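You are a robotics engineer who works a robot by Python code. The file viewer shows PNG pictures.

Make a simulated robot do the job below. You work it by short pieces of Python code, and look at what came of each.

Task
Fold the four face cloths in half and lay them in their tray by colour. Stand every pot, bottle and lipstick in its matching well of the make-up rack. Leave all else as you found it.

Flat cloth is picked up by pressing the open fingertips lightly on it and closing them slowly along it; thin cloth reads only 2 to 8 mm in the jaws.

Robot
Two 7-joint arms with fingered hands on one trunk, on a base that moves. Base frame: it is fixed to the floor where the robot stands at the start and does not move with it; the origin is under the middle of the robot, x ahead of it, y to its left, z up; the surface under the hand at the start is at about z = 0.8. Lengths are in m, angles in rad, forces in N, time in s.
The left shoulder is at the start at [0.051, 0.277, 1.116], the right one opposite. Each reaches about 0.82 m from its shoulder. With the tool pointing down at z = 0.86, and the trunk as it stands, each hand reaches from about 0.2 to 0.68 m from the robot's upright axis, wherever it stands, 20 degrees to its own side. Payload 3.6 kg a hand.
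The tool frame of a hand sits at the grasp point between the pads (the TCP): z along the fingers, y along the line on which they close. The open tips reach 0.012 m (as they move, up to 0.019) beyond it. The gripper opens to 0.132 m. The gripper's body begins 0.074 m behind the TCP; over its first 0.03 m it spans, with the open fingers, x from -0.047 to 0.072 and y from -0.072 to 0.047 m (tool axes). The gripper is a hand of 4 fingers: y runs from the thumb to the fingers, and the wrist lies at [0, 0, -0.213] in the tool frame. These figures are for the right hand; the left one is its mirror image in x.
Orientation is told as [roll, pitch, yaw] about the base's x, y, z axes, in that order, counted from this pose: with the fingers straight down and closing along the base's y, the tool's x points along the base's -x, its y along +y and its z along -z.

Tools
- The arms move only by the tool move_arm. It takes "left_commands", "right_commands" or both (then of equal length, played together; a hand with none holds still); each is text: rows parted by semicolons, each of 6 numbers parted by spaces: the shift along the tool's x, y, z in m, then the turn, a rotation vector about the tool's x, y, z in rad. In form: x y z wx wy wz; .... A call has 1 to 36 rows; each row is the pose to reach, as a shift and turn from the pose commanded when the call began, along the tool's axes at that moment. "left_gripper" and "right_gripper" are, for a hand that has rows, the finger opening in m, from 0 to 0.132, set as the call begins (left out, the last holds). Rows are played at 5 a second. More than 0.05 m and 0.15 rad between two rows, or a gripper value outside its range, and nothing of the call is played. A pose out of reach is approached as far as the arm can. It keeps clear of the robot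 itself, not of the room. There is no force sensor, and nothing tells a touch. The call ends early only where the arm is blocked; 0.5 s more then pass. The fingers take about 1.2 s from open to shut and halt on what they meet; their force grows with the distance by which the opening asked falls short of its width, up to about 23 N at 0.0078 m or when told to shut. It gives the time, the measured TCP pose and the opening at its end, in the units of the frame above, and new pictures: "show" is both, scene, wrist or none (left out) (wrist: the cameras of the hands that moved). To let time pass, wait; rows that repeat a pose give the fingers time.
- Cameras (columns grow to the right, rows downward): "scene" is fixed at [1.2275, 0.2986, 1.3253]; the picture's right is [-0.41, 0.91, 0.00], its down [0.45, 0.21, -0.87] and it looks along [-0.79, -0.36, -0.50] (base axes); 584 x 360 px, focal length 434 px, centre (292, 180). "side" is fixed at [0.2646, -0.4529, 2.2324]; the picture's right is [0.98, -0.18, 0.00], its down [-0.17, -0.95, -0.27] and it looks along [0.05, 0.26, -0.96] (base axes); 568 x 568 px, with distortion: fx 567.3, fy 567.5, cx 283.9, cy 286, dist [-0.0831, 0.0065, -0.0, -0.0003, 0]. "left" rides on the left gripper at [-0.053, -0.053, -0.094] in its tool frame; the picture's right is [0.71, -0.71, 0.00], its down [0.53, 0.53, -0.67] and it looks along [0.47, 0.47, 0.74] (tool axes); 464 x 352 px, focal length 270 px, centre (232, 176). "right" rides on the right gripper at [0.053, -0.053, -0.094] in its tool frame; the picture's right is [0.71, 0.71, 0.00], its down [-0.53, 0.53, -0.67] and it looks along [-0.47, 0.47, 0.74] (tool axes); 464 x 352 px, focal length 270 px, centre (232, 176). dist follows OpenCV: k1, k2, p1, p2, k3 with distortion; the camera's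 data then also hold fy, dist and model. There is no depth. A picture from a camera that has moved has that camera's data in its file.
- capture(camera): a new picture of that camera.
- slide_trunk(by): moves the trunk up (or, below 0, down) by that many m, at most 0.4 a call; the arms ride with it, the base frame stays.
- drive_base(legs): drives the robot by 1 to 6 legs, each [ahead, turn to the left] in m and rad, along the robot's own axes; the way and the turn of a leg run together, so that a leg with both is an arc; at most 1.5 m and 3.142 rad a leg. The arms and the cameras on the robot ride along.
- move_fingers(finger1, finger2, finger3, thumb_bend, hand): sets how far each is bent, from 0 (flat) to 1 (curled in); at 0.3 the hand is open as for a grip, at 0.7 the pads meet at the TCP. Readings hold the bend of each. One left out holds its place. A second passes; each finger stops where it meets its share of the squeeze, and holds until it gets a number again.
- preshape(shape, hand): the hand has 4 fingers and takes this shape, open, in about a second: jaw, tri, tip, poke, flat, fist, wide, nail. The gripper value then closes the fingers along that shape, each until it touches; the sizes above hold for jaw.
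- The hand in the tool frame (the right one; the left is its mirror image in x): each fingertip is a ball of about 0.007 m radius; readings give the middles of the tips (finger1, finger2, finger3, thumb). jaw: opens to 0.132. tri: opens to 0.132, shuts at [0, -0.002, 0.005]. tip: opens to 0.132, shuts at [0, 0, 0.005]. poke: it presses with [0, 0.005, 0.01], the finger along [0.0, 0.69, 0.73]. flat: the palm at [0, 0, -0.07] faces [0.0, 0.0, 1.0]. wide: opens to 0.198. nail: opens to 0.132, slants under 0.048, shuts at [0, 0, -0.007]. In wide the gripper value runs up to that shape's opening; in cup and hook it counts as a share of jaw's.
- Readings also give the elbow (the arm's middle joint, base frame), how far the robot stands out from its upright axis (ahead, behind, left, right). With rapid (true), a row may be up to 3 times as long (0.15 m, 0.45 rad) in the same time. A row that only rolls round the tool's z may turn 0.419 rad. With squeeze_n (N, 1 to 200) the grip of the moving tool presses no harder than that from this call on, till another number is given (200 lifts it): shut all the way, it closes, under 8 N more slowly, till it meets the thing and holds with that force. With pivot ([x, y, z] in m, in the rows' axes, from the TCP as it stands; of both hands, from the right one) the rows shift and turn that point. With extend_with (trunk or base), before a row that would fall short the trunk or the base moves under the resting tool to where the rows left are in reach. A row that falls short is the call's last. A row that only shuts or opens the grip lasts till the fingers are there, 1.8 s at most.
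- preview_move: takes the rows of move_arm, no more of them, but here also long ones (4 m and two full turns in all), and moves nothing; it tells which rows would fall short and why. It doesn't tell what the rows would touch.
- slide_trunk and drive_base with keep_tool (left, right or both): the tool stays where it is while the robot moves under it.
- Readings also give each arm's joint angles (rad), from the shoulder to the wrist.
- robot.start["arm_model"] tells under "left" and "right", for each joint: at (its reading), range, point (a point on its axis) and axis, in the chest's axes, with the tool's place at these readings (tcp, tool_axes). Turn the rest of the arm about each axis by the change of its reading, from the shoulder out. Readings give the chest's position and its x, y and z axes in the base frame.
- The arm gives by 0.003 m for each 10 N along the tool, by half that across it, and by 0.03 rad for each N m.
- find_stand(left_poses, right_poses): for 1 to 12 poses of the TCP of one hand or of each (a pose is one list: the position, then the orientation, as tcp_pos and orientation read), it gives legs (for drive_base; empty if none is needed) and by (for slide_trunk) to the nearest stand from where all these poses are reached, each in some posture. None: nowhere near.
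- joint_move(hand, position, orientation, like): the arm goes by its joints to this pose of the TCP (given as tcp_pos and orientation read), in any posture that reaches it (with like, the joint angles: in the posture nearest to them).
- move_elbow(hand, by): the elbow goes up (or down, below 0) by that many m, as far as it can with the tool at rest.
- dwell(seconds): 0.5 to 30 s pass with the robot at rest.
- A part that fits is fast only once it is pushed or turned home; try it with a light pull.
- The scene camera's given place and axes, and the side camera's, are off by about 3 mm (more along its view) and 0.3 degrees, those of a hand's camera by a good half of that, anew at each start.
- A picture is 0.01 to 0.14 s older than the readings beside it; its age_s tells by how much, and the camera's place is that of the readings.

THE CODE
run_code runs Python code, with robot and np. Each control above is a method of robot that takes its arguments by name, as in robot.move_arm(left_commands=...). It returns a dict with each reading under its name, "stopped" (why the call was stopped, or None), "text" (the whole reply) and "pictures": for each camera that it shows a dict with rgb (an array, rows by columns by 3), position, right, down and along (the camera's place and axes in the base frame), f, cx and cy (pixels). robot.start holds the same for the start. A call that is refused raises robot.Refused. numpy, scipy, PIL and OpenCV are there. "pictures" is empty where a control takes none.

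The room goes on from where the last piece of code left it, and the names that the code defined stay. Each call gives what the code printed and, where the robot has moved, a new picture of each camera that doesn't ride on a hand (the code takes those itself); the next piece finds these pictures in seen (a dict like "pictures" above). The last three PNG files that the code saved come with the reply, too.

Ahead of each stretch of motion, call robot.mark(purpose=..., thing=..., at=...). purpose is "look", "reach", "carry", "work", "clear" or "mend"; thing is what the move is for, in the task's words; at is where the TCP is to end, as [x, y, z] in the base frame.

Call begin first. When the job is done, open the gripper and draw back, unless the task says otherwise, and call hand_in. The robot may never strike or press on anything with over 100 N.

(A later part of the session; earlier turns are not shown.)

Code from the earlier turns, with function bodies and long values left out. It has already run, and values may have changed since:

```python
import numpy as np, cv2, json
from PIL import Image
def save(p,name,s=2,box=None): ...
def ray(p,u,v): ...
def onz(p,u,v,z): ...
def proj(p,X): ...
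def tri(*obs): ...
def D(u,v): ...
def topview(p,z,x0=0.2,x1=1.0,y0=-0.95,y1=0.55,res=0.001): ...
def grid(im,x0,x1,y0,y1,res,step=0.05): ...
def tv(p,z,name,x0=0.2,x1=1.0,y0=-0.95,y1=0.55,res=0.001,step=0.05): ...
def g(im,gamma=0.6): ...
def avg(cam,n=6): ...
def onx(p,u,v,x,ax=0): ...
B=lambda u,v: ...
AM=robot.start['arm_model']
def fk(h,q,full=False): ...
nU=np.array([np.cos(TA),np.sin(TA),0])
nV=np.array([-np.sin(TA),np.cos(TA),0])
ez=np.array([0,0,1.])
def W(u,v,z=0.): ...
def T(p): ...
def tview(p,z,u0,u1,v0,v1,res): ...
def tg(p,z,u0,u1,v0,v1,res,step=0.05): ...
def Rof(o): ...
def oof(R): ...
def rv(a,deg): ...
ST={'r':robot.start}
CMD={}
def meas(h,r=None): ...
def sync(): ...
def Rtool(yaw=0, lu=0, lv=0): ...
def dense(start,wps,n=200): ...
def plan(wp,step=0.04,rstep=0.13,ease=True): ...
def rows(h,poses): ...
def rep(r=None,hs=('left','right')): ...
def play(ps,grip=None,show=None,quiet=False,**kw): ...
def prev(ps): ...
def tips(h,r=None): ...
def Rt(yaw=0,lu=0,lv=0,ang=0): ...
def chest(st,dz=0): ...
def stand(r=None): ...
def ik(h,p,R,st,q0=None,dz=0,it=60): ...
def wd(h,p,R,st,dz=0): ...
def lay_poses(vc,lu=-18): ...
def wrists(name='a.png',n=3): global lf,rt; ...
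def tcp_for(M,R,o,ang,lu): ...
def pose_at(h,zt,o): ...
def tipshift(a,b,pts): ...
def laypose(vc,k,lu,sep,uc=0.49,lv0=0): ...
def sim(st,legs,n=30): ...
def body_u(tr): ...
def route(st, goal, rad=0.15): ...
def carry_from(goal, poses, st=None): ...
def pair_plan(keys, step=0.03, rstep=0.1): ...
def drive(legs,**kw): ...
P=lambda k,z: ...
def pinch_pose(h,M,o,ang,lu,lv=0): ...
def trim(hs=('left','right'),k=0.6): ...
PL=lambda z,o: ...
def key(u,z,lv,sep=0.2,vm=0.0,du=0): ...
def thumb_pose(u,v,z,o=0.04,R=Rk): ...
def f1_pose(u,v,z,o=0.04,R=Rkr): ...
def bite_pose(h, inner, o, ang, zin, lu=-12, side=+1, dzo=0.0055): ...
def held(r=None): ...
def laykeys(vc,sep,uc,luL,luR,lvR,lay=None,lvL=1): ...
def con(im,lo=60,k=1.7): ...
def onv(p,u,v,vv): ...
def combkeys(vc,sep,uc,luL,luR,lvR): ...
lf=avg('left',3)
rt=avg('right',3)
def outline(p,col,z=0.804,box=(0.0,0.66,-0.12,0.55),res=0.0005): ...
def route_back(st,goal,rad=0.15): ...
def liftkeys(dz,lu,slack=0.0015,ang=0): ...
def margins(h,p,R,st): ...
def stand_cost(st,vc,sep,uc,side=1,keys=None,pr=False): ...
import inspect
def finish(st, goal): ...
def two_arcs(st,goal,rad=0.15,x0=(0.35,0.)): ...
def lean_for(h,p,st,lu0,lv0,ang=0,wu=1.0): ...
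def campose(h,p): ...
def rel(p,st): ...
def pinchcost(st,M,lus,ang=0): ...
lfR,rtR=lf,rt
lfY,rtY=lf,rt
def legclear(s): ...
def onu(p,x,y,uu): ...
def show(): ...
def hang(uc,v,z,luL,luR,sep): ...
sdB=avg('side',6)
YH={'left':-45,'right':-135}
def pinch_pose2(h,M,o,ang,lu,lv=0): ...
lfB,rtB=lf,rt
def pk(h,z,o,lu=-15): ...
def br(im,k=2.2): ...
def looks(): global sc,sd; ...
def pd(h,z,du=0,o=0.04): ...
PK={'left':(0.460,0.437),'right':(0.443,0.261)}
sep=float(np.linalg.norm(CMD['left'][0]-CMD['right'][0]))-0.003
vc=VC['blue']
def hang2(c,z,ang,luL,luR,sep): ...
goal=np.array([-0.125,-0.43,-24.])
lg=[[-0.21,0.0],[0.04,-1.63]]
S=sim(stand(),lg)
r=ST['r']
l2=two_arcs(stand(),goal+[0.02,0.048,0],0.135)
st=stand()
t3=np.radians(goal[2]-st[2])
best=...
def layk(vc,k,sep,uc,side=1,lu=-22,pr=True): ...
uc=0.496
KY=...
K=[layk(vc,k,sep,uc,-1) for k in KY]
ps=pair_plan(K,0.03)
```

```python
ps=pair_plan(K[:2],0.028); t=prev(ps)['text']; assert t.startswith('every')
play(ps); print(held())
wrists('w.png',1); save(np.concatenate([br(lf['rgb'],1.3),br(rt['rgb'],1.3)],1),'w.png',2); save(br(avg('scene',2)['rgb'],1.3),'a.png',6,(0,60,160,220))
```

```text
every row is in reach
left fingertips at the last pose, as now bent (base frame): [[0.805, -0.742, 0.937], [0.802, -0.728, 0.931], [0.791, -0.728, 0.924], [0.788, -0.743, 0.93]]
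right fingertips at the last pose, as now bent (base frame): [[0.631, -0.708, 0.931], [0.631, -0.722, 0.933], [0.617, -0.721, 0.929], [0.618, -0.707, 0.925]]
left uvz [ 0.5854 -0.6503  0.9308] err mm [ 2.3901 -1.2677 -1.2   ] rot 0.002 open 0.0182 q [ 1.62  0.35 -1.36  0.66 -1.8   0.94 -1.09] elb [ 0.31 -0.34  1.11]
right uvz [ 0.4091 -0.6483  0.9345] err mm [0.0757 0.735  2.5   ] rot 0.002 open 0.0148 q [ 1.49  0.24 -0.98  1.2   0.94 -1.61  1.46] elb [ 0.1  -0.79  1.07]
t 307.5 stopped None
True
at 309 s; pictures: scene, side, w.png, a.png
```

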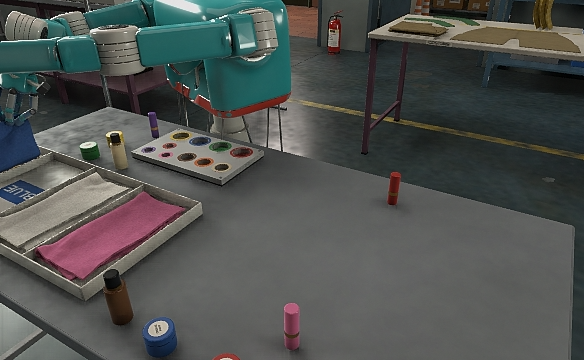

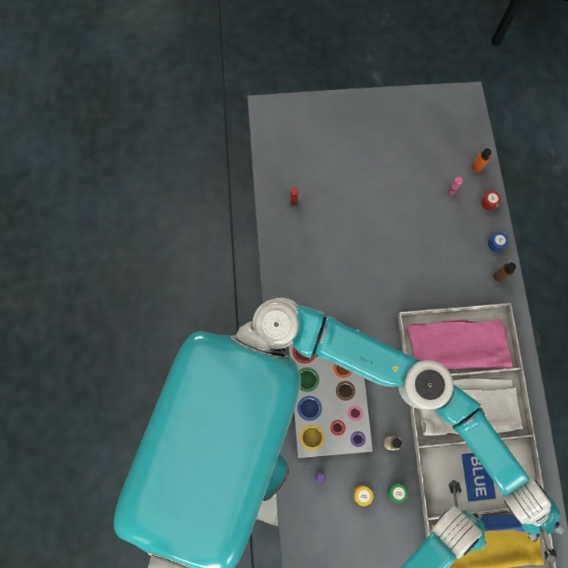

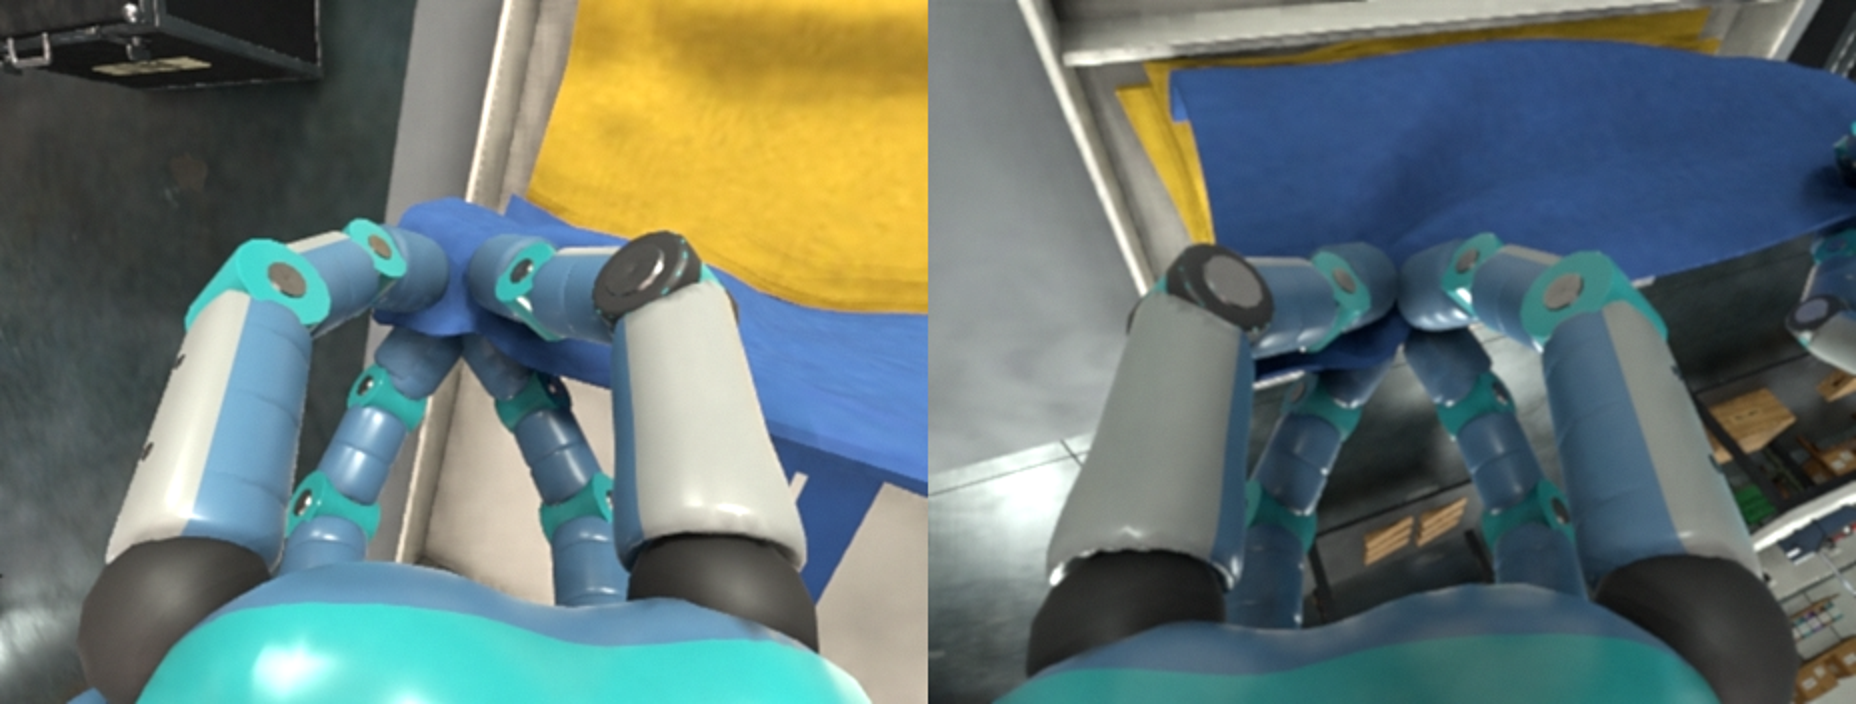

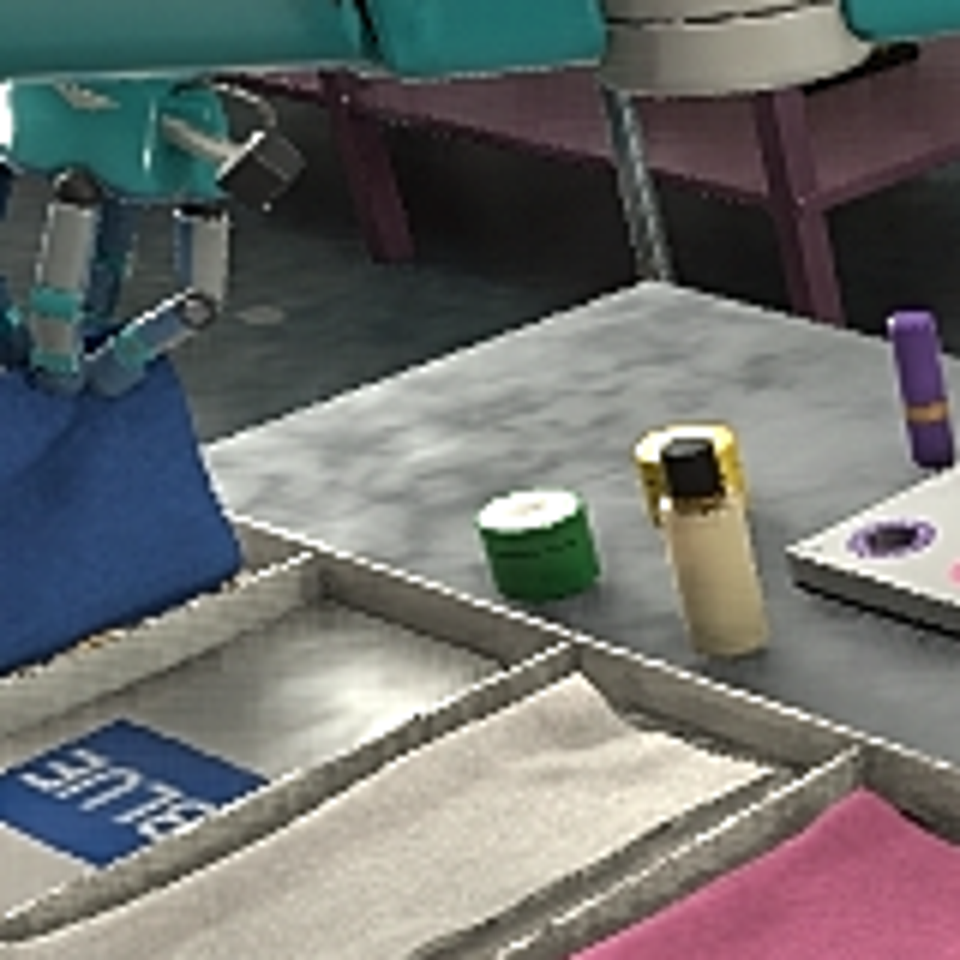

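```python
ps=pair_plan(K[2:],0.02); t=prev(ps)['text']; assert t.startswith('every')
play(ps); print(held())
wrists('w.png',2); save(np.concatenate([br(lf['rgb'],1.3),br(rt['rgb'],1.3)],1),'w.png',2)
sd=avg('side',4); save(br(np.array(tg(sd,0.808,0.33,0.66,-0.76,-0.42,0.0003,0.02)),1.3),'a.png',1); save(br(avg('scene',3)['rgb'],1.5),'b.png',7,(0,100,160,240))
```

```text
every row is in reach
left fingertips at the last pose, as now bent (base frame): [[0.818, -0.603, 0.83], [0.816, -0.588, 0.829], [0.805, -0.587, 0.823], [0.801, -0.603, 0.825]]
right fingertips at the last pose, as now bent (base frame): [[0.645, -0.569, 0.83], [0.645, -0.583, 0.829], [0.631, -0.581, 0.823], [0.633, -0.566, 0.823]]
left uvz [ 0.5846 -0.5084  0.8292] err mm [1.6004 0.5551 0.2   ] rot 0.003 open 0.0177 q [ 1.45  0.63 -1.44  1.   -1.8   1.04 -1.15] elb [ 0.34 -0.24  1.09]
right uvz [ 0.4104 -0.5082  0.8285] err mm [ 1.3752  0.7564 -0.5   ] rot 0.007 open 0.0148 q [ 1.34 -0.04 -1.06  1.08  0.77 -1.32  1.68] elb [ 0.1  -0.71  1.01]
t 310.9 stopped None
True
at 311 s; pictures: scene, side, w.png, a.png, b.png
```

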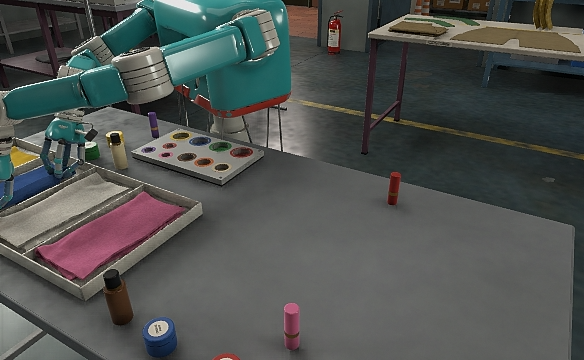

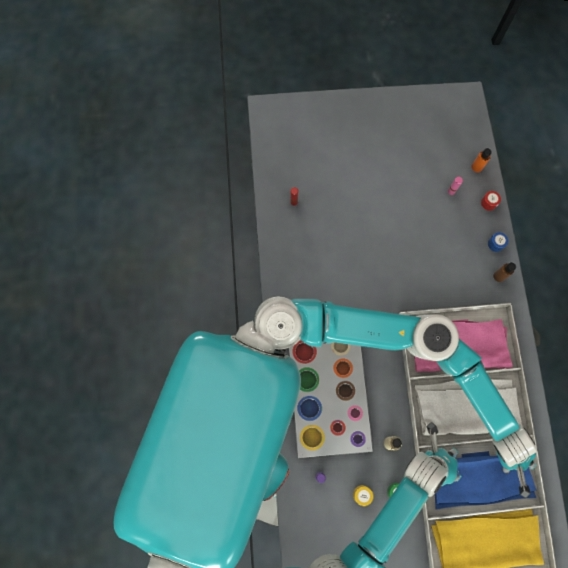

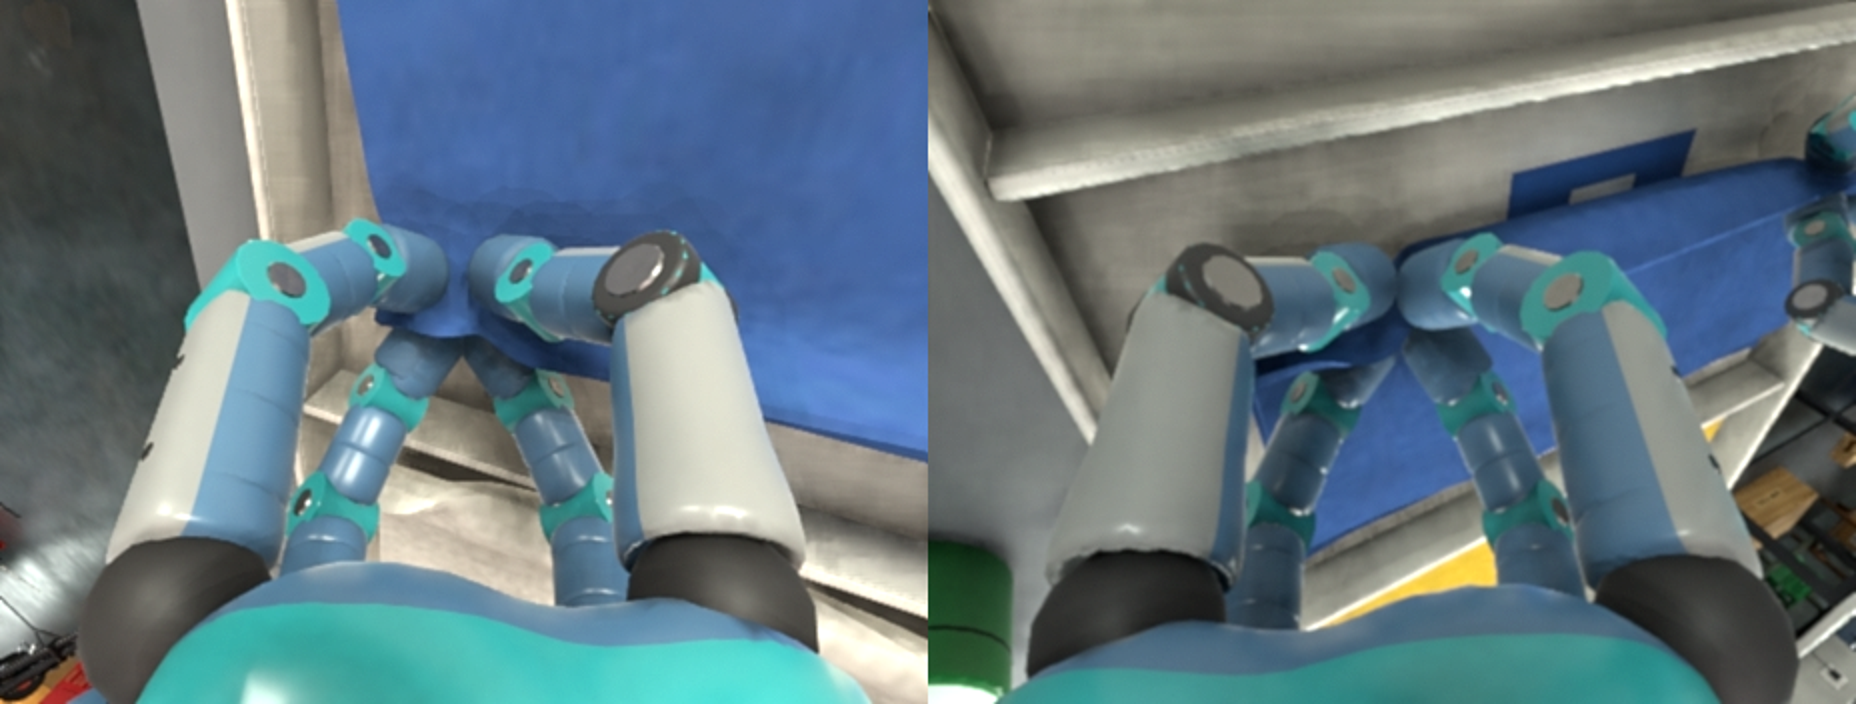

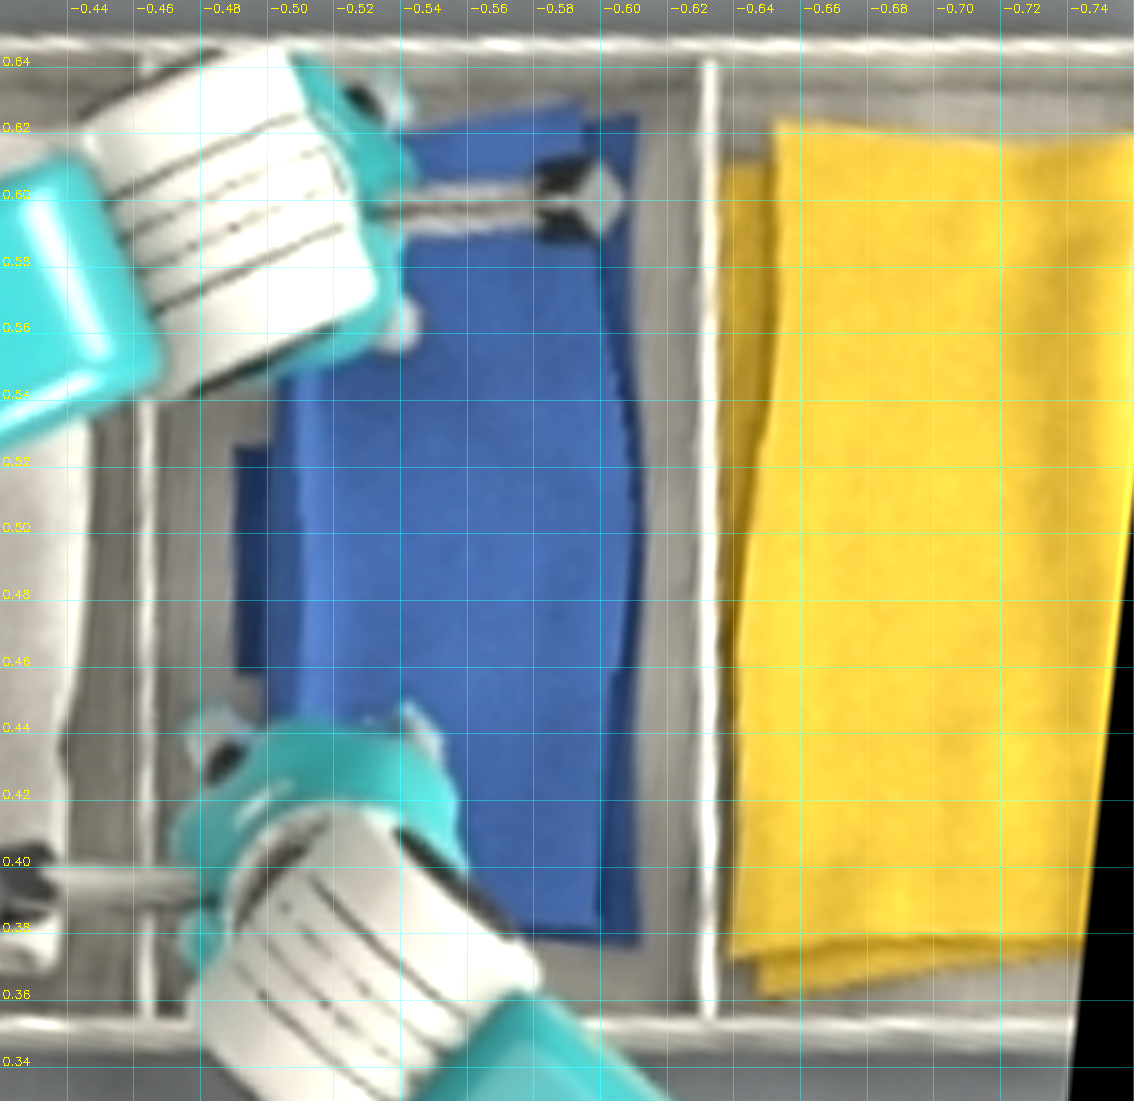

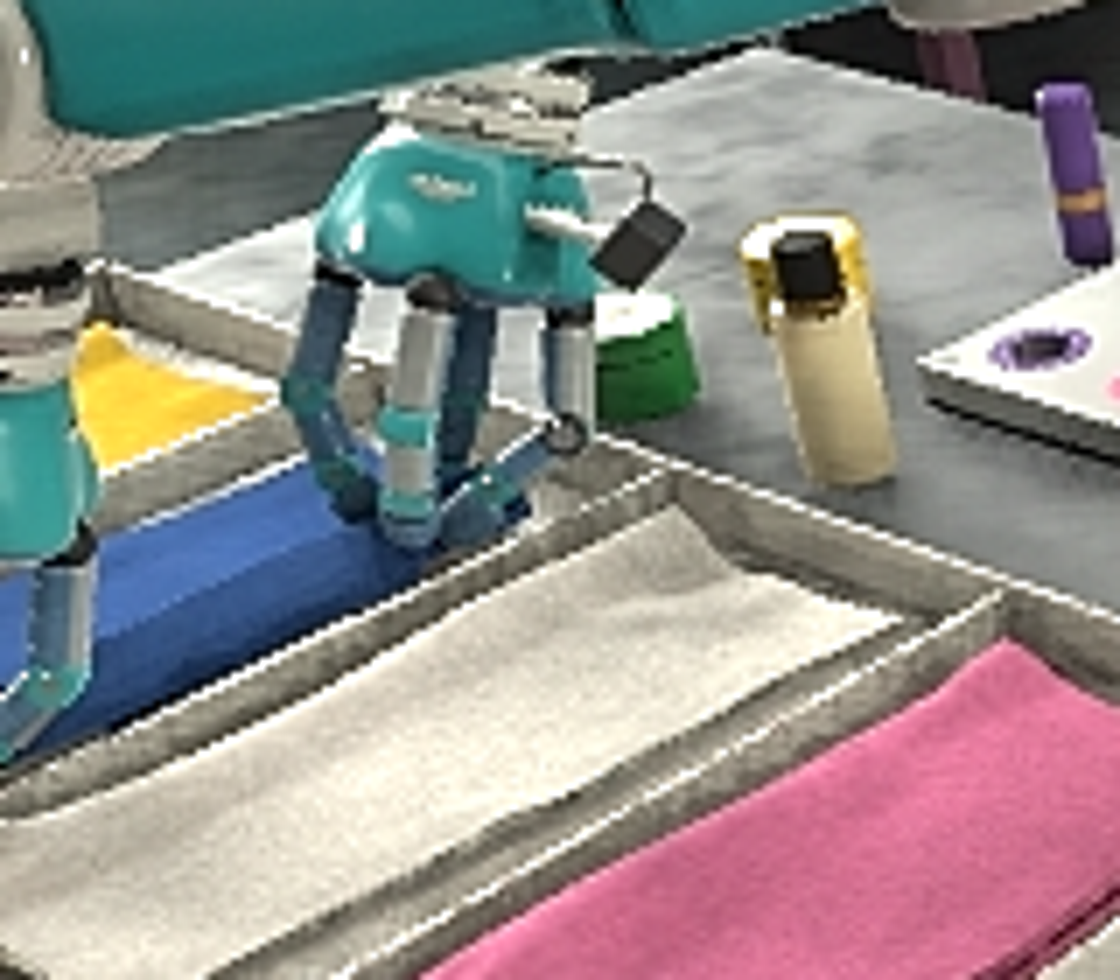

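```python
from scipy.optimize import least_squares
from scipy.ndimage import map_coordinates
WELL0={'red pot':(0.094,-0.214,0.029),'green pot':(0.094,-0.282,0.029),'blue pot':(0.094,-0.351,0.029),'yellow pot':(0.094,-0.419,0.029),
 'cream bottle':(0.184,-0.206,0.0235),'orange bottle':(0.184,-0.261,0.0235),'brown bottle':(0.184,-0.316,0.0235),'pink lipstick':(0.201,-0.370,0.018),'red lipstick':(0.156,-0.401,0.018),'purple lipstick':(0.201,-0.431,0.018)}
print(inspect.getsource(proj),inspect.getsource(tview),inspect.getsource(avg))
def edgepts(p,c,z,r0,dr=0.0035,n=72):
    # outer edge of the coloured ring: from coloured to grey
    im=p['rgb'].astype(float); out=[]
    rs=np.linspace(r0-dr,r0+dr+0.001,41)
    for a in np.linspace(0,2*np.pi,n,endpoint=False):
        px=np.array([proj(p,W(c[0]+r*np.cos(a),c[1]+r*np.sin(a),z)) for r in rs])
        if px.min()<1 or px[:,0].max()>im.shape[1]-2 or px[:,1].max()>im.shape[0]-2: continue
        col=np.array([map_coordinates(im[...,k],[px[:,1],px[:,0]],order=1) for k in range(3)]).T
        ci,co=col[:6].mean(0),col[-5:].mean(0)
        if co.min()<105 or co.max()-co.min()>0.2*co.max() or np.linalg.norm(ci-co)<35: continue
        t=(col-ci)@(co-ci)/((co-ci)@(co-ci)); i=np.argmax(t>0.5)
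        if i<2 or t[i:].min()<0.4: continue
        r=np.interp(0.5,t[i-1:i+1],rs[i-1:i+1]); out.append((c[0]+r*np.cos(a),c[1]+r*np.sin(a)))
    return np.array(out)
def fitwell(p,name,z=0.823,c=None):
    c=np.array(WELL0[name][:2] if c is None else c); r0=WELL0[name][2]
    for it in range(3):
        P=edgepts(p,c,z,r0)
        if len(P)<14: return None
        o=least_squares(lambda x:np.append(np.hypot(*(P-x[:2]).T)-x[2],2*(x[2]-r0)),[*c,r0],loss='soft_l1',f_scale=0.0003); c=o.x[:2]
    return o.x.round(4),len(P),round(float(np.std(o.fun))*1000,2)
for n in WELL0: print(n,[fitwell(p,n) for p in (lfR,rtR,sdB)])
```

```text
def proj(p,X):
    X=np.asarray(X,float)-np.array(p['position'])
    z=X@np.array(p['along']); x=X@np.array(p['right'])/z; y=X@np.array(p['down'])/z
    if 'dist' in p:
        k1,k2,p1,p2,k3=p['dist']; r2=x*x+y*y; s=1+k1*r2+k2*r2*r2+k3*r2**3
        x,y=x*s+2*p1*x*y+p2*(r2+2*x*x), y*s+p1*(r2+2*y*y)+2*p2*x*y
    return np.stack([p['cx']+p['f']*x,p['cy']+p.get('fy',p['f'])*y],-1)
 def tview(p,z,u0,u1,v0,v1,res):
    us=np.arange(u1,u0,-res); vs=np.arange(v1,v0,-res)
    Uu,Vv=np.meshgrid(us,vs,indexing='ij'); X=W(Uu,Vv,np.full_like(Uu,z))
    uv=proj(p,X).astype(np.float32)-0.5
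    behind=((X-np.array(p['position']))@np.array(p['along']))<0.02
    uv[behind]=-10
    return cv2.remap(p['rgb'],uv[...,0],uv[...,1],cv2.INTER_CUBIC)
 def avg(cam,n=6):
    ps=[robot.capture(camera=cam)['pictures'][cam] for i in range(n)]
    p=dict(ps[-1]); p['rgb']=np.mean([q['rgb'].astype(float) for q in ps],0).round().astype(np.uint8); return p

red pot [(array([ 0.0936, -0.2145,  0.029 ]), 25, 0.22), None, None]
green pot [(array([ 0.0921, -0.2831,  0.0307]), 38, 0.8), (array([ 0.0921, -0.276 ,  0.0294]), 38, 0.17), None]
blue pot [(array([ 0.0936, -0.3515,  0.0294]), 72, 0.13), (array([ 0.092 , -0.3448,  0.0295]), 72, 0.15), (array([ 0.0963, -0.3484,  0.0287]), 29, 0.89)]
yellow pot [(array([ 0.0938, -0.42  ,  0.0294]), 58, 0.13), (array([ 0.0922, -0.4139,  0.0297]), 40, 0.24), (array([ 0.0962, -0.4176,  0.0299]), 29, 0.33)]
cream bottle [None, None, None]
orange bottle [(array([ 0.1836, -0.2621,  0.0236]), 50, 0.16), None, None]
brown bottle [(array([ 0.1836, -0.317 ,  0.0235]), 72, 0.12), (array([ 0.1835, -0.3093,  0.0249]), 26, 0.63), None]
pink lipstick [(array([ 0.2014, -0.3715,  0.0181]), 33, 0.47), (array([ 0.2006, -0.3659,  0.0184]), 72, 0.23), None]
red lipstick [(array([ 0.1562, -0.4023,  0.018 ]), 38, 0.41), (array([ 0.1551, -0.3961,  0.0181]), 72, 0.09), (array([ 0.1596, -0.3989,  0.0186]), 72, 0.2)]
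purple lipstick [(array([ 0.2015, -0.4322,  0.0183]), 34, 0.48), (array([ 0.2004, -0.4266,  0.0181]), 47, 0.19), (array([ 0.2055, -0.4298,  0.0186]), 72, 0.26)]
at 311 s; pictures: none, as the robot has not moved
```

```python
from scipy.spatial import ConvexHull
def samp(im,px): return np.array([map_coordinates(im[...,k],[px[...,1]-0.5,px[...,0]-0.5],order=1,mode='nearest') for k in range(3)]).transpose(*range(1,px.ndim),0)
def sil(p,c,r,z0,z1,ax=None):
    # 3D points on the outline of an upright cylinder
    cam=T(np.array(p['position'])); d=cam[:2]-np.array(c[:2]); D=np.linalg.norm(d); a0=np.arctan2(d[1],d[0]); out=[]
    if D<=r*1.05: return np.array([(a,z1) for a in np.linspace(0,2*np.pi,40,endpoint=False)])
    b=np.arccos(r/D)
    out+=[(a,z0) for a in np.linspace(a0-b,a0+b,17)]
    out+=[(a0+b,z) for z in np.linspace(z0,z1,12)[1:-1]]
    out+=[(a,z1) for a in np.linspace(a0+b,a0-b+2*np.pi,19)]
    out+=[(a0-b,z) for z in np.linspace(z1,z0,12)[1:-1]]
    return np.array(out)
def silpx(p,c,r,z0,z1):
    S=sil(p,c,r,z0,z1); return proj(p,W(c[0]+r*np.cos(S[:,0]),c[1]+r*np.sin(S[:,0]),S[:,1])),S
def draw(p,items,name=None,box=None,s=5,k=1.2):
    from PIL import ImageDraw
    allp=np.concatenate([q for q in items]); 
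    if box is None:
        c=(allp.min(0)+allp.max(0))/2; w=(allp.max(0)-allp.min(0)).max()/2*1.35+5; box=tuple(int(x) for x in (c[0]-w,c[1]-w,c[0]+w,c[1]+w)); s=480/(box[2]-box[0])
    im=Image.fromarray(br(p['rgb'],k)).crop(box); im=im.resize((int(round(im.width*s)),int(round(im.height*s))),Image.BICUBIC); d=ImageDraw.Draw(im)
    for q in items:
        for x,y in q: X,Y=(x-box[0])*s,(y-box[1])*s; d.ellipse([X-1.5,Y-1.5,X+1.5,Y+1.5],fill=(0,255,0) )
    if name: im.save(name)
    return np.array(im)
DIM={'pot':(0.0205,0.838),'bottle':(0.0148,0.868),'lipstick':(0.0095,0.877)}
OBJ={'green pot':(0.284,-0.564),'yellow pot':(0.202,-0.564),'blue pot':(0.636,0.042),'red pot':(0.638,0.161),'cream bottle':(0.284,-0.447),'brown bottle':(0.63,-0.05),'orange bottle':(0.628,0.27),'purple lipstick':(0.103,-0.51),'red lipstick':(0.105,0.204),'pink lipstick':(0.540,0.2025)}
def ov(p,n):
    r,z1=DIM[n.split()[1]]; it=[silpx(p,OBJ[n],r,0.8,z1)[0]]
    if 'bottle' in n: it.append(silpx(p,OBJ[n],0.0095,0.875,0.893)[0])
    im=draw(p,it); return cv2.resize(im,(390,390))
scB=avg('scene',8)
rowsI=[[ov(lfY,'blue pot'),ov(rtY,'blue pot'),ov(lfY,'red pot'),ov(scB,'blue pot'),ov(lfR,'yellow pot')],
 [ov(lfY,'orange bottle'),ov(scB,'brown bottle'),ov(sdB,'brown bottle'),ov(rtB,'orange bottle'),ov(sdB,'cream bottle')],
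 [ov(scB,'pink lipstick'),ov(rtY,'pink lipstick'),ov(sdB,'pink lipstick'),ov(scB,'red lipstick'),ov(sdB,'purple lipstick')]]
Image.fromarray(np.concatenate([np.concatenate(r,1) for r in rowsI],0)).save('a.png')
```

```text
at 311 s; pictures: a.png
```

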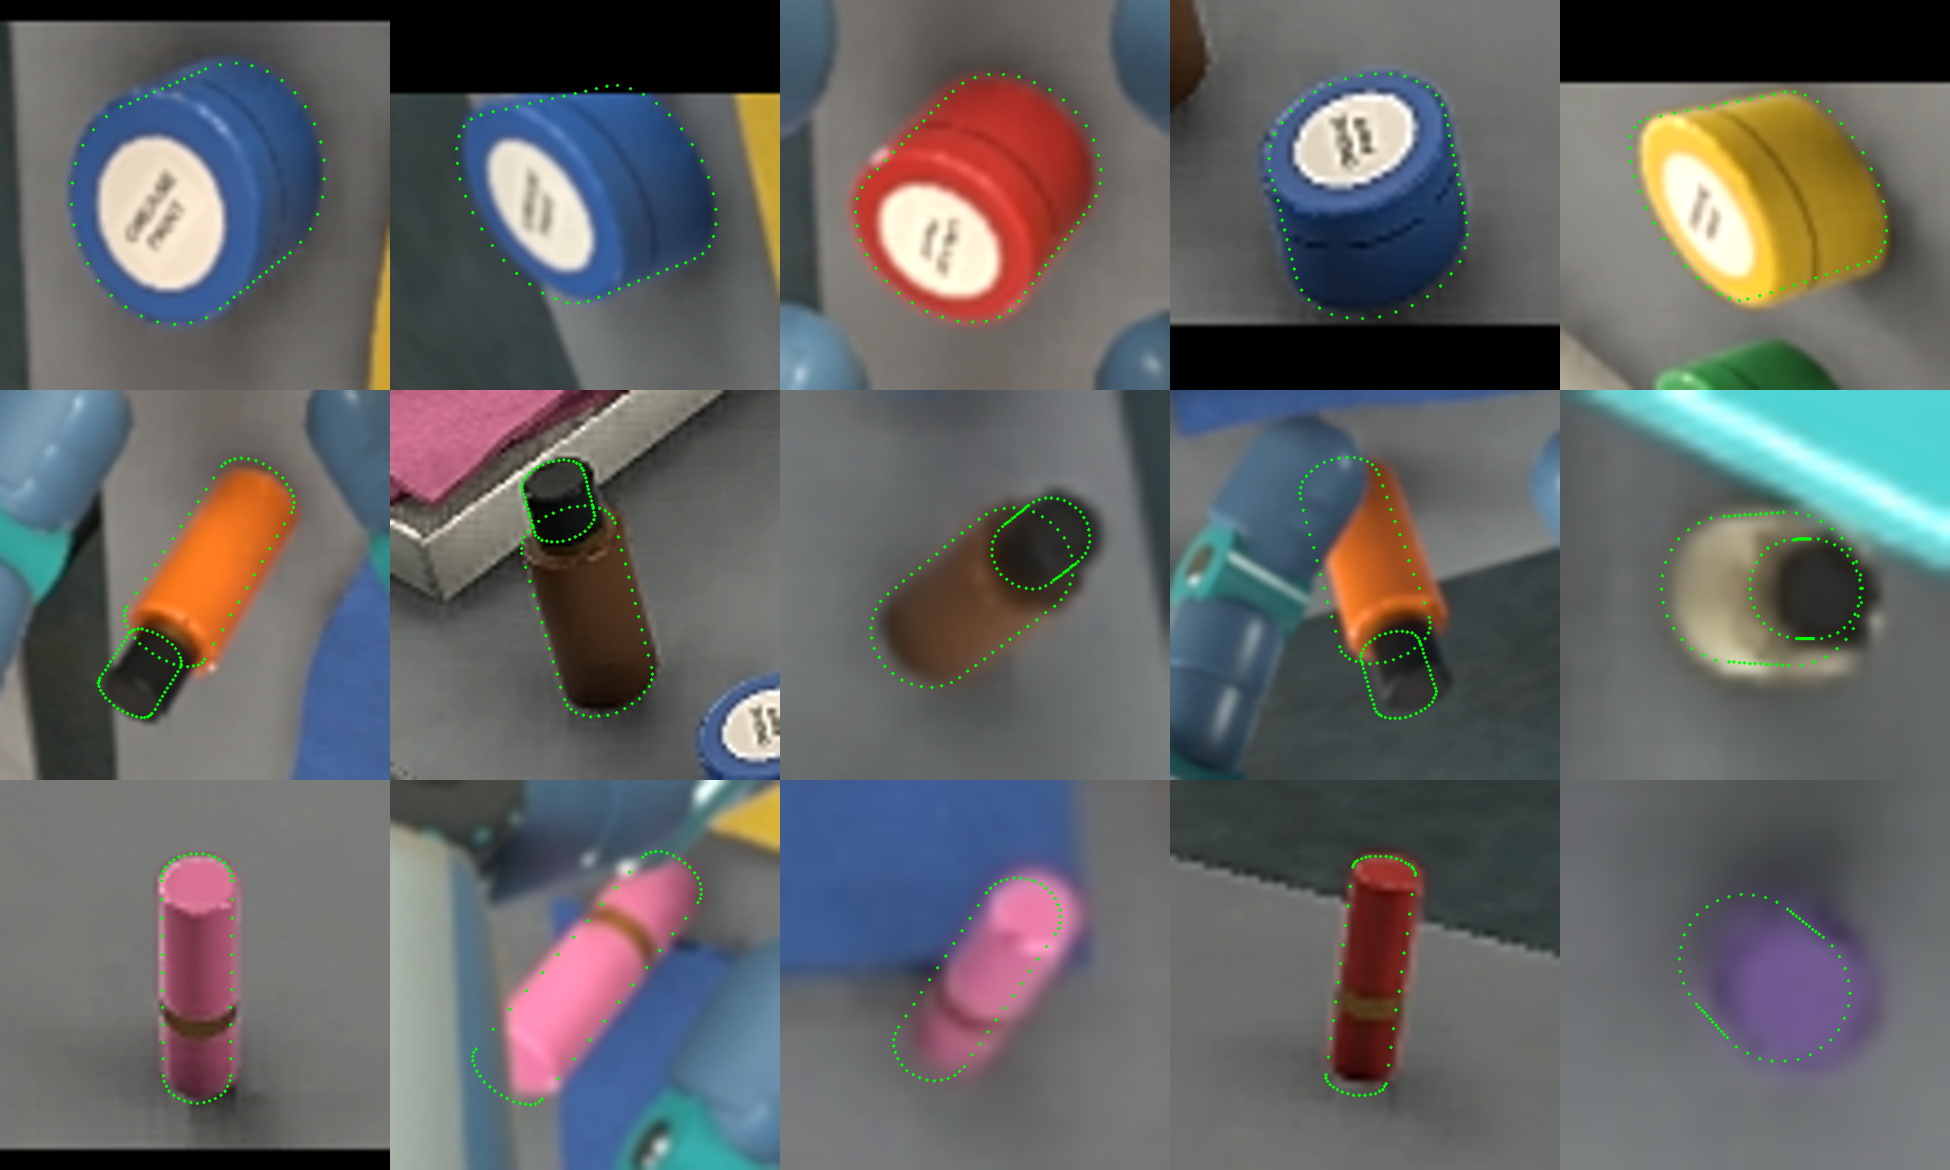

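```python
DIM={'pot':(0.0207,0.038),'bottle':(0.015,0.068),'lipstick':(0.0096,0.075)}
kind=lambda n:n.split()[1]
ZT,ZR,ZW=0.800,0.823,0.805
WELL={'red pot':(0.0932,-0.2130),'green pot':(0.0932,-0.2815),'blue pot':(0.0932,-0.3500),'yellow pot':(0.0932,-0.4185),
 'cream bottle':(0.1832,-0.2055),'orange bottle':(0.1832,-0.2605),'brown bottle':(0.1832,-0.3155),'pink lipstick':(0.2011,-0.3700),'red lipstick':(0.1560,-0.4007),'purple lipstick':(0.2011,-0.4307)}
POS={n:np.array([*OBJ[n],ZT]) for n in OBJ}
POS['red lipstick'][:2]=(0.103,0.2035); POS['orange bottle'][:2]=(0.628,0.273); POS['pink lipstick'][:2]=(0.539,0.202)
def handpts(o,h='left'):
    t=o/2+0.007; e=t-0.011
    ch=np.array([(t,0.004,0.0085),(0.027+0.81*e,-0.007-0.15*e,0.009),(0.045+0.5*e,-0.030-0.2*e,0.0105),(0.038,-0.078,0.011)])
    c=np.concatenate([np.linspace(ch[i],ch[i+1],6) for i in range(3)]); out=[]
    for d in ((1,0),(0,1),(-1,0),(0,-1)): out.append(np.c_[c[:,0]*d[0],c[:,0]*d[1],c[:,1],c[:,2]])
    sx=1 if h=='right' else -1
    out.append([[sx*0.056,-0.056,-0.098,0.018],[0,0,-0.115,0.043],[0,0,-0.21,0.05]])
    return np.concatenate(out)
BOX={'rack':(0.055,0.234,-0.463,-0.168,ZR),'tray':(0.343,0.64,-0.80,-0.127,0.833),'table':(0,0.7,-0.845,0.555,0.8)}
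def clear(path,o,skip=(),carry=None,h='left'):
    pts=handpts(o,h)
    if carry:
        r,H=DIM[kind(carry[0])]; zb=carry[1]; a=np.linspace(0,2*np.pi,12,endpoint=False)
        pts=np.concatenate([pts]+[np.c_[r*np.cos(a),r*np.sin(a),np.full(12,z),np.zeros(12)] for z in (zb,zb/2)])
    best={}
    P=[]
    for (p0,R0),(p1,R1) in zip([CMD[h]]+path[:-1],path): P+=[(p0+(p1-p0)*f,R1) for f in (0.33,0.66,1)]
    X=np.concatenate([p+pts[:,:3]@R.T for p,R in P]); rr=np.tile(pts[:,3],len(P)); X=np.c_[(X-W(0,0,0.))@nU,(X-W(0,0,0.))@nV,X[:,2]]
    for n,c in POS.items():
        if n in skip: continue
        r,H=DIM[kind(n)]; parts=[(r,H)]+([(0.01,0.093)] if kind(n)=='bottle' else []); d=9
        for r,H in parts:
            a=np.hypot(*(X[:,:2]-c[:2]).T)-r; b=X[:,2]-c[2]-H
            d=min(d,(np.where((a>0)&(b>0),np.hypot(a,b),np.maximum(a,b))-rr).min())
        best[n]=d
    for n,(u0,u1,v0,v1,z) in BOX.items():
        if n in skip: continue
        E=np.c_[np.maximum(u0-X[:,0],X[:,0]-u1),np.maximum(v0-X[:,1],X[:,1]-v1),X[:,2]-z]
        best[n]=(np.where(E.max(1)>0,np.linalg.norm(np.maximum(E,0),axis=1),E.max(1))-rr).min()
    s=sorted(best.items(),key=lambda x:x[1])[:3]; print('clear:',[(n,round(float(d),3)) for n,d in s]); return s[0][1]
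GH={'pot':0.0295,'bottle':0.057,'lipstick':0.063}   # fingertip centres above the thing's foot
def gp(n,xy,zb,yaw=-45,lu=0,lv=0): 
    R=Rt(yaw,lu,lv); return (W(xy[0],xy[1],zb+GH[kind(n)])-0.0045*R[:,2],R)
st=stand()
for back,dh in ((0.12,0),(0.14,0),(0.13,-5),(0.15,-6)):
    s=sim(st,[[-back,np.radians(dh)]])[-1]; print(back,dh,s.round(3))
    for n in ('green pot','yellow pot','purple lipstick','cream bottle','red lipstick'):
        o=[]
        for xy in (POS[n],WELL[n]):
            p,R=gp(n,xy,0.81); q,e,el=ik('left',p,R,s,q0=ST['r']['left_joint angles'],it=200); o.append((np.round(margins('left',p,R,s),3).tolist(),round(e,4),q.round(1).tolist()))
        print('  ',n,o)
print(AM['left']['range'])
```

```text
0.12 0 [ -0.236  -0.371 -24.208]
   green pot [([0.029, 0.06], np.float64(0.0), [1.6, 0.3, -1.4, 0.9, -1.5, 1.4, -1.0]), ([0.36, 0.268], np.float64(0.0126), [0.7, 0.9, -0.7, 2.5, -1.9, 2.0, -0.4])]
   yellow pot [([0.078, 0.071], np.float64(0.0), [1.6, 0.4, -1.4, 1.3, -1.6, 1.4, -0.7]), ([0.258, 0.155], np.float64(0.0), [1.5, 0.7, -1.4, 2.2, -1.7, 1.4, -0.2])]
   purple lipstick [([0.177, 0.097], np.float64(0.0002), [1.6, 0.5, -1.4, 1.8, -1.6, 1.5, -0.3]), ([0.186, 0.172], np.float64(0.0), [1.5, 0.8, -1.4, 1.9, -1.5, 1.4, -0.6])]
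   cream bottle [([0.114, 0.158], np.float64(0.0), [1.5, 0.7, -1.4, 1.5, -1.5, 1.4, -0.9]), ([0.319, 0.355], np.float64(0.0001), [1.4, 1.6, -1.5, 2.4, -1.6, 1.3, -0.8])]
   red lipstick [([0.202, 0.613], np.float64(0.0), [0.9, 2.5, -1.8, 2.0, -1.0, 0.8, -2.6]), ([0.239, 0.188], np.float64(0.0), [1.5, 0.9, -1.4, 2.1, -1.6, 1.4, -0.4])]
0.14 0 [ -0.255  -0.363 -24.208]
   green pot [([0.011, 0.044], np.float64(0.0), [1.6, 0.2, -1.4, 0.8, -1.5, 1.4, -1.1]), ([0.342, 0.266], np.float64(0.0003), [1.1, 1.1, -1.1, 2.5, -1.8, 1.6, -0.4])]
   yellow pot [([0.061, 0.064], np.float64(0.0), [1.6, 0.3, -1.4, 1.2, -1.6, 1.4, -0.8]), ([0.241, 0.156], np.float64(0.0), [1.5, 0.7, -1.4, 2.1, -1.7, 1.4, -0.2])]
   purple lipstick [([0.161, 0.096], np.float64(0.0), [1.6, 0.5, -1.4, 1.8, -1.6, 1.5, -0.3]), ([0.168, 0.167], np.float64(0.0003), [1.5, 0.8, -1.4, 1.8, -1.5, 1.4, -0.6])]
   cream bottle [([0.095, 0.149], np.float64(0.0001), [1.5, 0.7, -1.4, 1.4, -1.5, 1.4, -0.9]), ([0.3, 0.345], np.float64(0.0), [1.4, 1.5, -1.5, 2.3, -1.6, 1.3, -0.8])]
   red lipstick [([0.2, 0.601], np.float64(0.0), [1.1, 2.5, -1.9, 1.9, -1.2, 0.9, -2.5]), ([0.22, 0.185], np.float64(0.0001), [1.5, 0.9, -1.4, 2.0, -1.6, 1.4, -0.5])]
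0.13 -5 [ -0.243  -0.362 -29.208]
   green pot [([0.042, 0.089], np.float64(0.0001), [1.5, 0.4, -1.4, 1.1, -1.6, 1.4, -0.9]), ([0.373, 0.287], np.float64(0.0229), [0.7, 0.9, -0.7, 2.5, -1.8, 2.0, -0.4])]
   yellow pot [([0.09, 0.095], np.float64(0.0), [1.5, 0.5, -1.4, 1.4, -1.6, 1.4, -0.6]), ([0.269, 0.174], np.float64(0.0), [1.5, 0.8, -1.4, 2.2, -1.7, 1.4, -0.1])]
   purple lipstick [([0.187, 0.117], np.float64(0.0001), [1.6, 0.6, -1.4, 1.9, -1.6, 1.5, -0.2]), ([0.199, 0.195], np.float64(0.0), [1.5, 0.9, -1.4, 1.9, -1.5, 1.4, -0.5])]
   cream bottle [([0.128, 0.184], np.float64(0.0), [1.5, 0.8, -1.4, 1.6, -1.5, 1.4, -0.8]), ([0.333, 0.382], np.float64(0.0), [1.3, 1.7, -1.5, 2.5, -1.6, 1.2, -0.8])]
   red lipstick [([0.203, 0.642], np.float64(0.0), [0.6, 2.5, -1.8, 2.0, -0.6, 0.6, -2.9]), ([0.251, 0.209], np.float64(0.0), [1.5, 1.0, -1.4, 2.1, -1.6, 1.4, -0.4])]
0.15 -6 [ -0.26   -0.352 -30.208]
   green pot [([0.028, 0.082], np.float64(0.0001), [1.5, 0.4, -1.4, 0.9, -1.5, 1.4, -1.0]), ([0.359, 0.29], np.float64(0.0108), [0.6, 0.9, -0.6, 2.5, -1.9, 2.0, -0.4])]
   yellow pot [([0.077, 0.094], np.float64(0.0), [1.5, 0.5, -1.4, 1.3, -1.6, 1.4, -0.7]), ([0.256, 0.178], np.float64(0.0), [1.5, 0.8, -1.4, 2.2, -1.7, 1.4, -0.2])]
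   purple lipstick [([0.175, 0.12], np.float64(0.0), [1.6, 0.6, -1.4, 1.8, -1.6, 1.5, -0.3]), ([0.185, 0.195], np.float64(0.0), [1.5, 0.9, -1.4, 1.9, -1.5, 1.4, -0.6])]
   cream bottle [([0.113, 0.181], np.float64(0.0002), [1.5, 0.8, -1.4, 1.5, -1.5, 1.4, -0.9]), ([0.319, 0.378], np.float64(0.0003), [1.3, 1.7, -1.5, 2.4, -1.6, 1.2, -0.8])]
   red lipstick [([0.203, 0.637], np.float64(0.0001), [0.6, 2.5, -1.8, 2.0, -0.7, 0.6, -2.8]), ([0.237, 0.211], np.float64(0.0001), [1.5, 1.0, -1.4, 2.1, -1.6, 1.4, -0.4])]
[[-1.15192, 2.96706], [-0.40143, 2.56563], [-2.56563, 2.56563], [0.03491, 2.51327], [-2.86234, 2.86234], [-2.00713, 2.00713], [-3.00197, 3.00197]]
at 311 s; pictures: none, as the robot has not moved
```

```python
st=stand()
def atrel(a,l,z,st): h=np.radians(st[2]); return W(st[0]+a*np.cos(h)-l*np.sin(h),st[1]+a*np.sin(h)+l*np.cos(h),z)
c=dict(CMD); ps={}
for h in c:
    p,R=c[h]
    ps[h]=[(p+0.002*nV+0.001*ez,R),(p+0.004*nV+0.003*ez,R),(p+0.007*nV+0.009*ez,R),(p+0.009*nV+0.022*ez,R),(p+0.009*nV+0.045*ez,R)]
for h in c: CMD[h]=ps[h][-1]
n='green pot'; OP={'pot':0.062,'bottle':0.05,'lipstick':0.04}
rest=(atrel(0.36,-0.26,0.99,st),Rt(-85,0,0))
p2=plan({'left':[(W(0.56,-0.505,0.925),Rt(-45,-18,6)),(W(0.43,-0.53,0.925),Rt(-45,-8,2)),(W(0.30,-0.56,0.895),Rt(-45,0,0)),gp(n,POS[n],0.835)],
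  'right':[(W(0.375,-0.53,0.94),Rt(-130,-20,0)),(W(0.24,-0.66,0.985),Rt(-110,-10,0)),(0.8*rest[0]+0.2*W(0.24,-0.66,0.985),Rt(-92,-2,0)),rest]},0.04,0.12); CMD.update(c)
for h in c: ps[h]+=p2[h]
print(len(ps['left']),T(rest[0]).round(3),min(np.linalg.norm(a[0]-b[0]) for a,b in zip(ps['left'],ps['right'])))
clear(ps['left'][5:],0.06,skip=('tray',)); clear(ps['right'][5:],0.04,skip=('tray',),h='right')
t=prev(ps)['text']; assert t.startswith('every')
robot.mark(purpose='clear',thing='blue face cloth',at=ps['left'][4][0].tolist())
play({h:ps[h][:6] for h in ps},grip={'left':0.036,'right':0.036},quiet=True)
robot.mark(purpose='reach',thing=n,at=gp(n,POS[n],ZT)[0].tolist())
play({h:ps[h][6:] for h in ps},grip={'left':OP['pot']})
lf=avg('left',4); draw(lf,[silpx(lf,POS[n],0.0207,0.8,0.838)[0]],'w.png',(0,0,464,352),3,1.0)
sd=avg('side',4); save(br(np.array(tg(sd,0.808,0.33,0.66,-0.76,-0.12,0.0004,0.02)),1.15),'a.png',1)
```

```text
19 [ 0.095 -0.805  0.99 ] 0.17395605068325812
clear: [('green pot', 0.023), ('table', 0.025), ('yellow pot', 0.041)]
clear: [('table', 0.03), ('cream bottle', 0.052), ('green pot', 0.053)]
every row is in reach
left fingertips at the last pose, as now bent (base frame): [[0.515, -0.628, 0.865], [0.513, -0.613, 0.867], [0.5, -0.61, 0.866], [0.497, -0.626, 0.866]]
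right fingertips at the last pose, as now bent (base frame): [[0.295, -0.829, 0.987], [0.306, -0.838, 0.986], [0.295, -0.848, 0.987], [0.284, -0.838, 0.986]]
left uvz [ 0.2834 -0.5631  0.8685] err mm [-0.5797  0.8737 -0.5   ] rot 0.002 open 0.0611 q [ 1.59  0.54 -1.4   1.66 -1.55  1.45 -0.5 ] elb [ 0.34 -0.28  1.12]
right uvz [ 0.0945 -0.8053  0.9893] err mm [-0.3127 -0.0559 -0.7   ] rot 0.007 open 0.0362 q [ 1.36  1.28 -0.88  2.22  1.83 -1.74  0.76] elb [-0.11 -1.    1.14]
t 315.8 stopped None
at 316 s; pictures: scene, side, w.png, a.png
```

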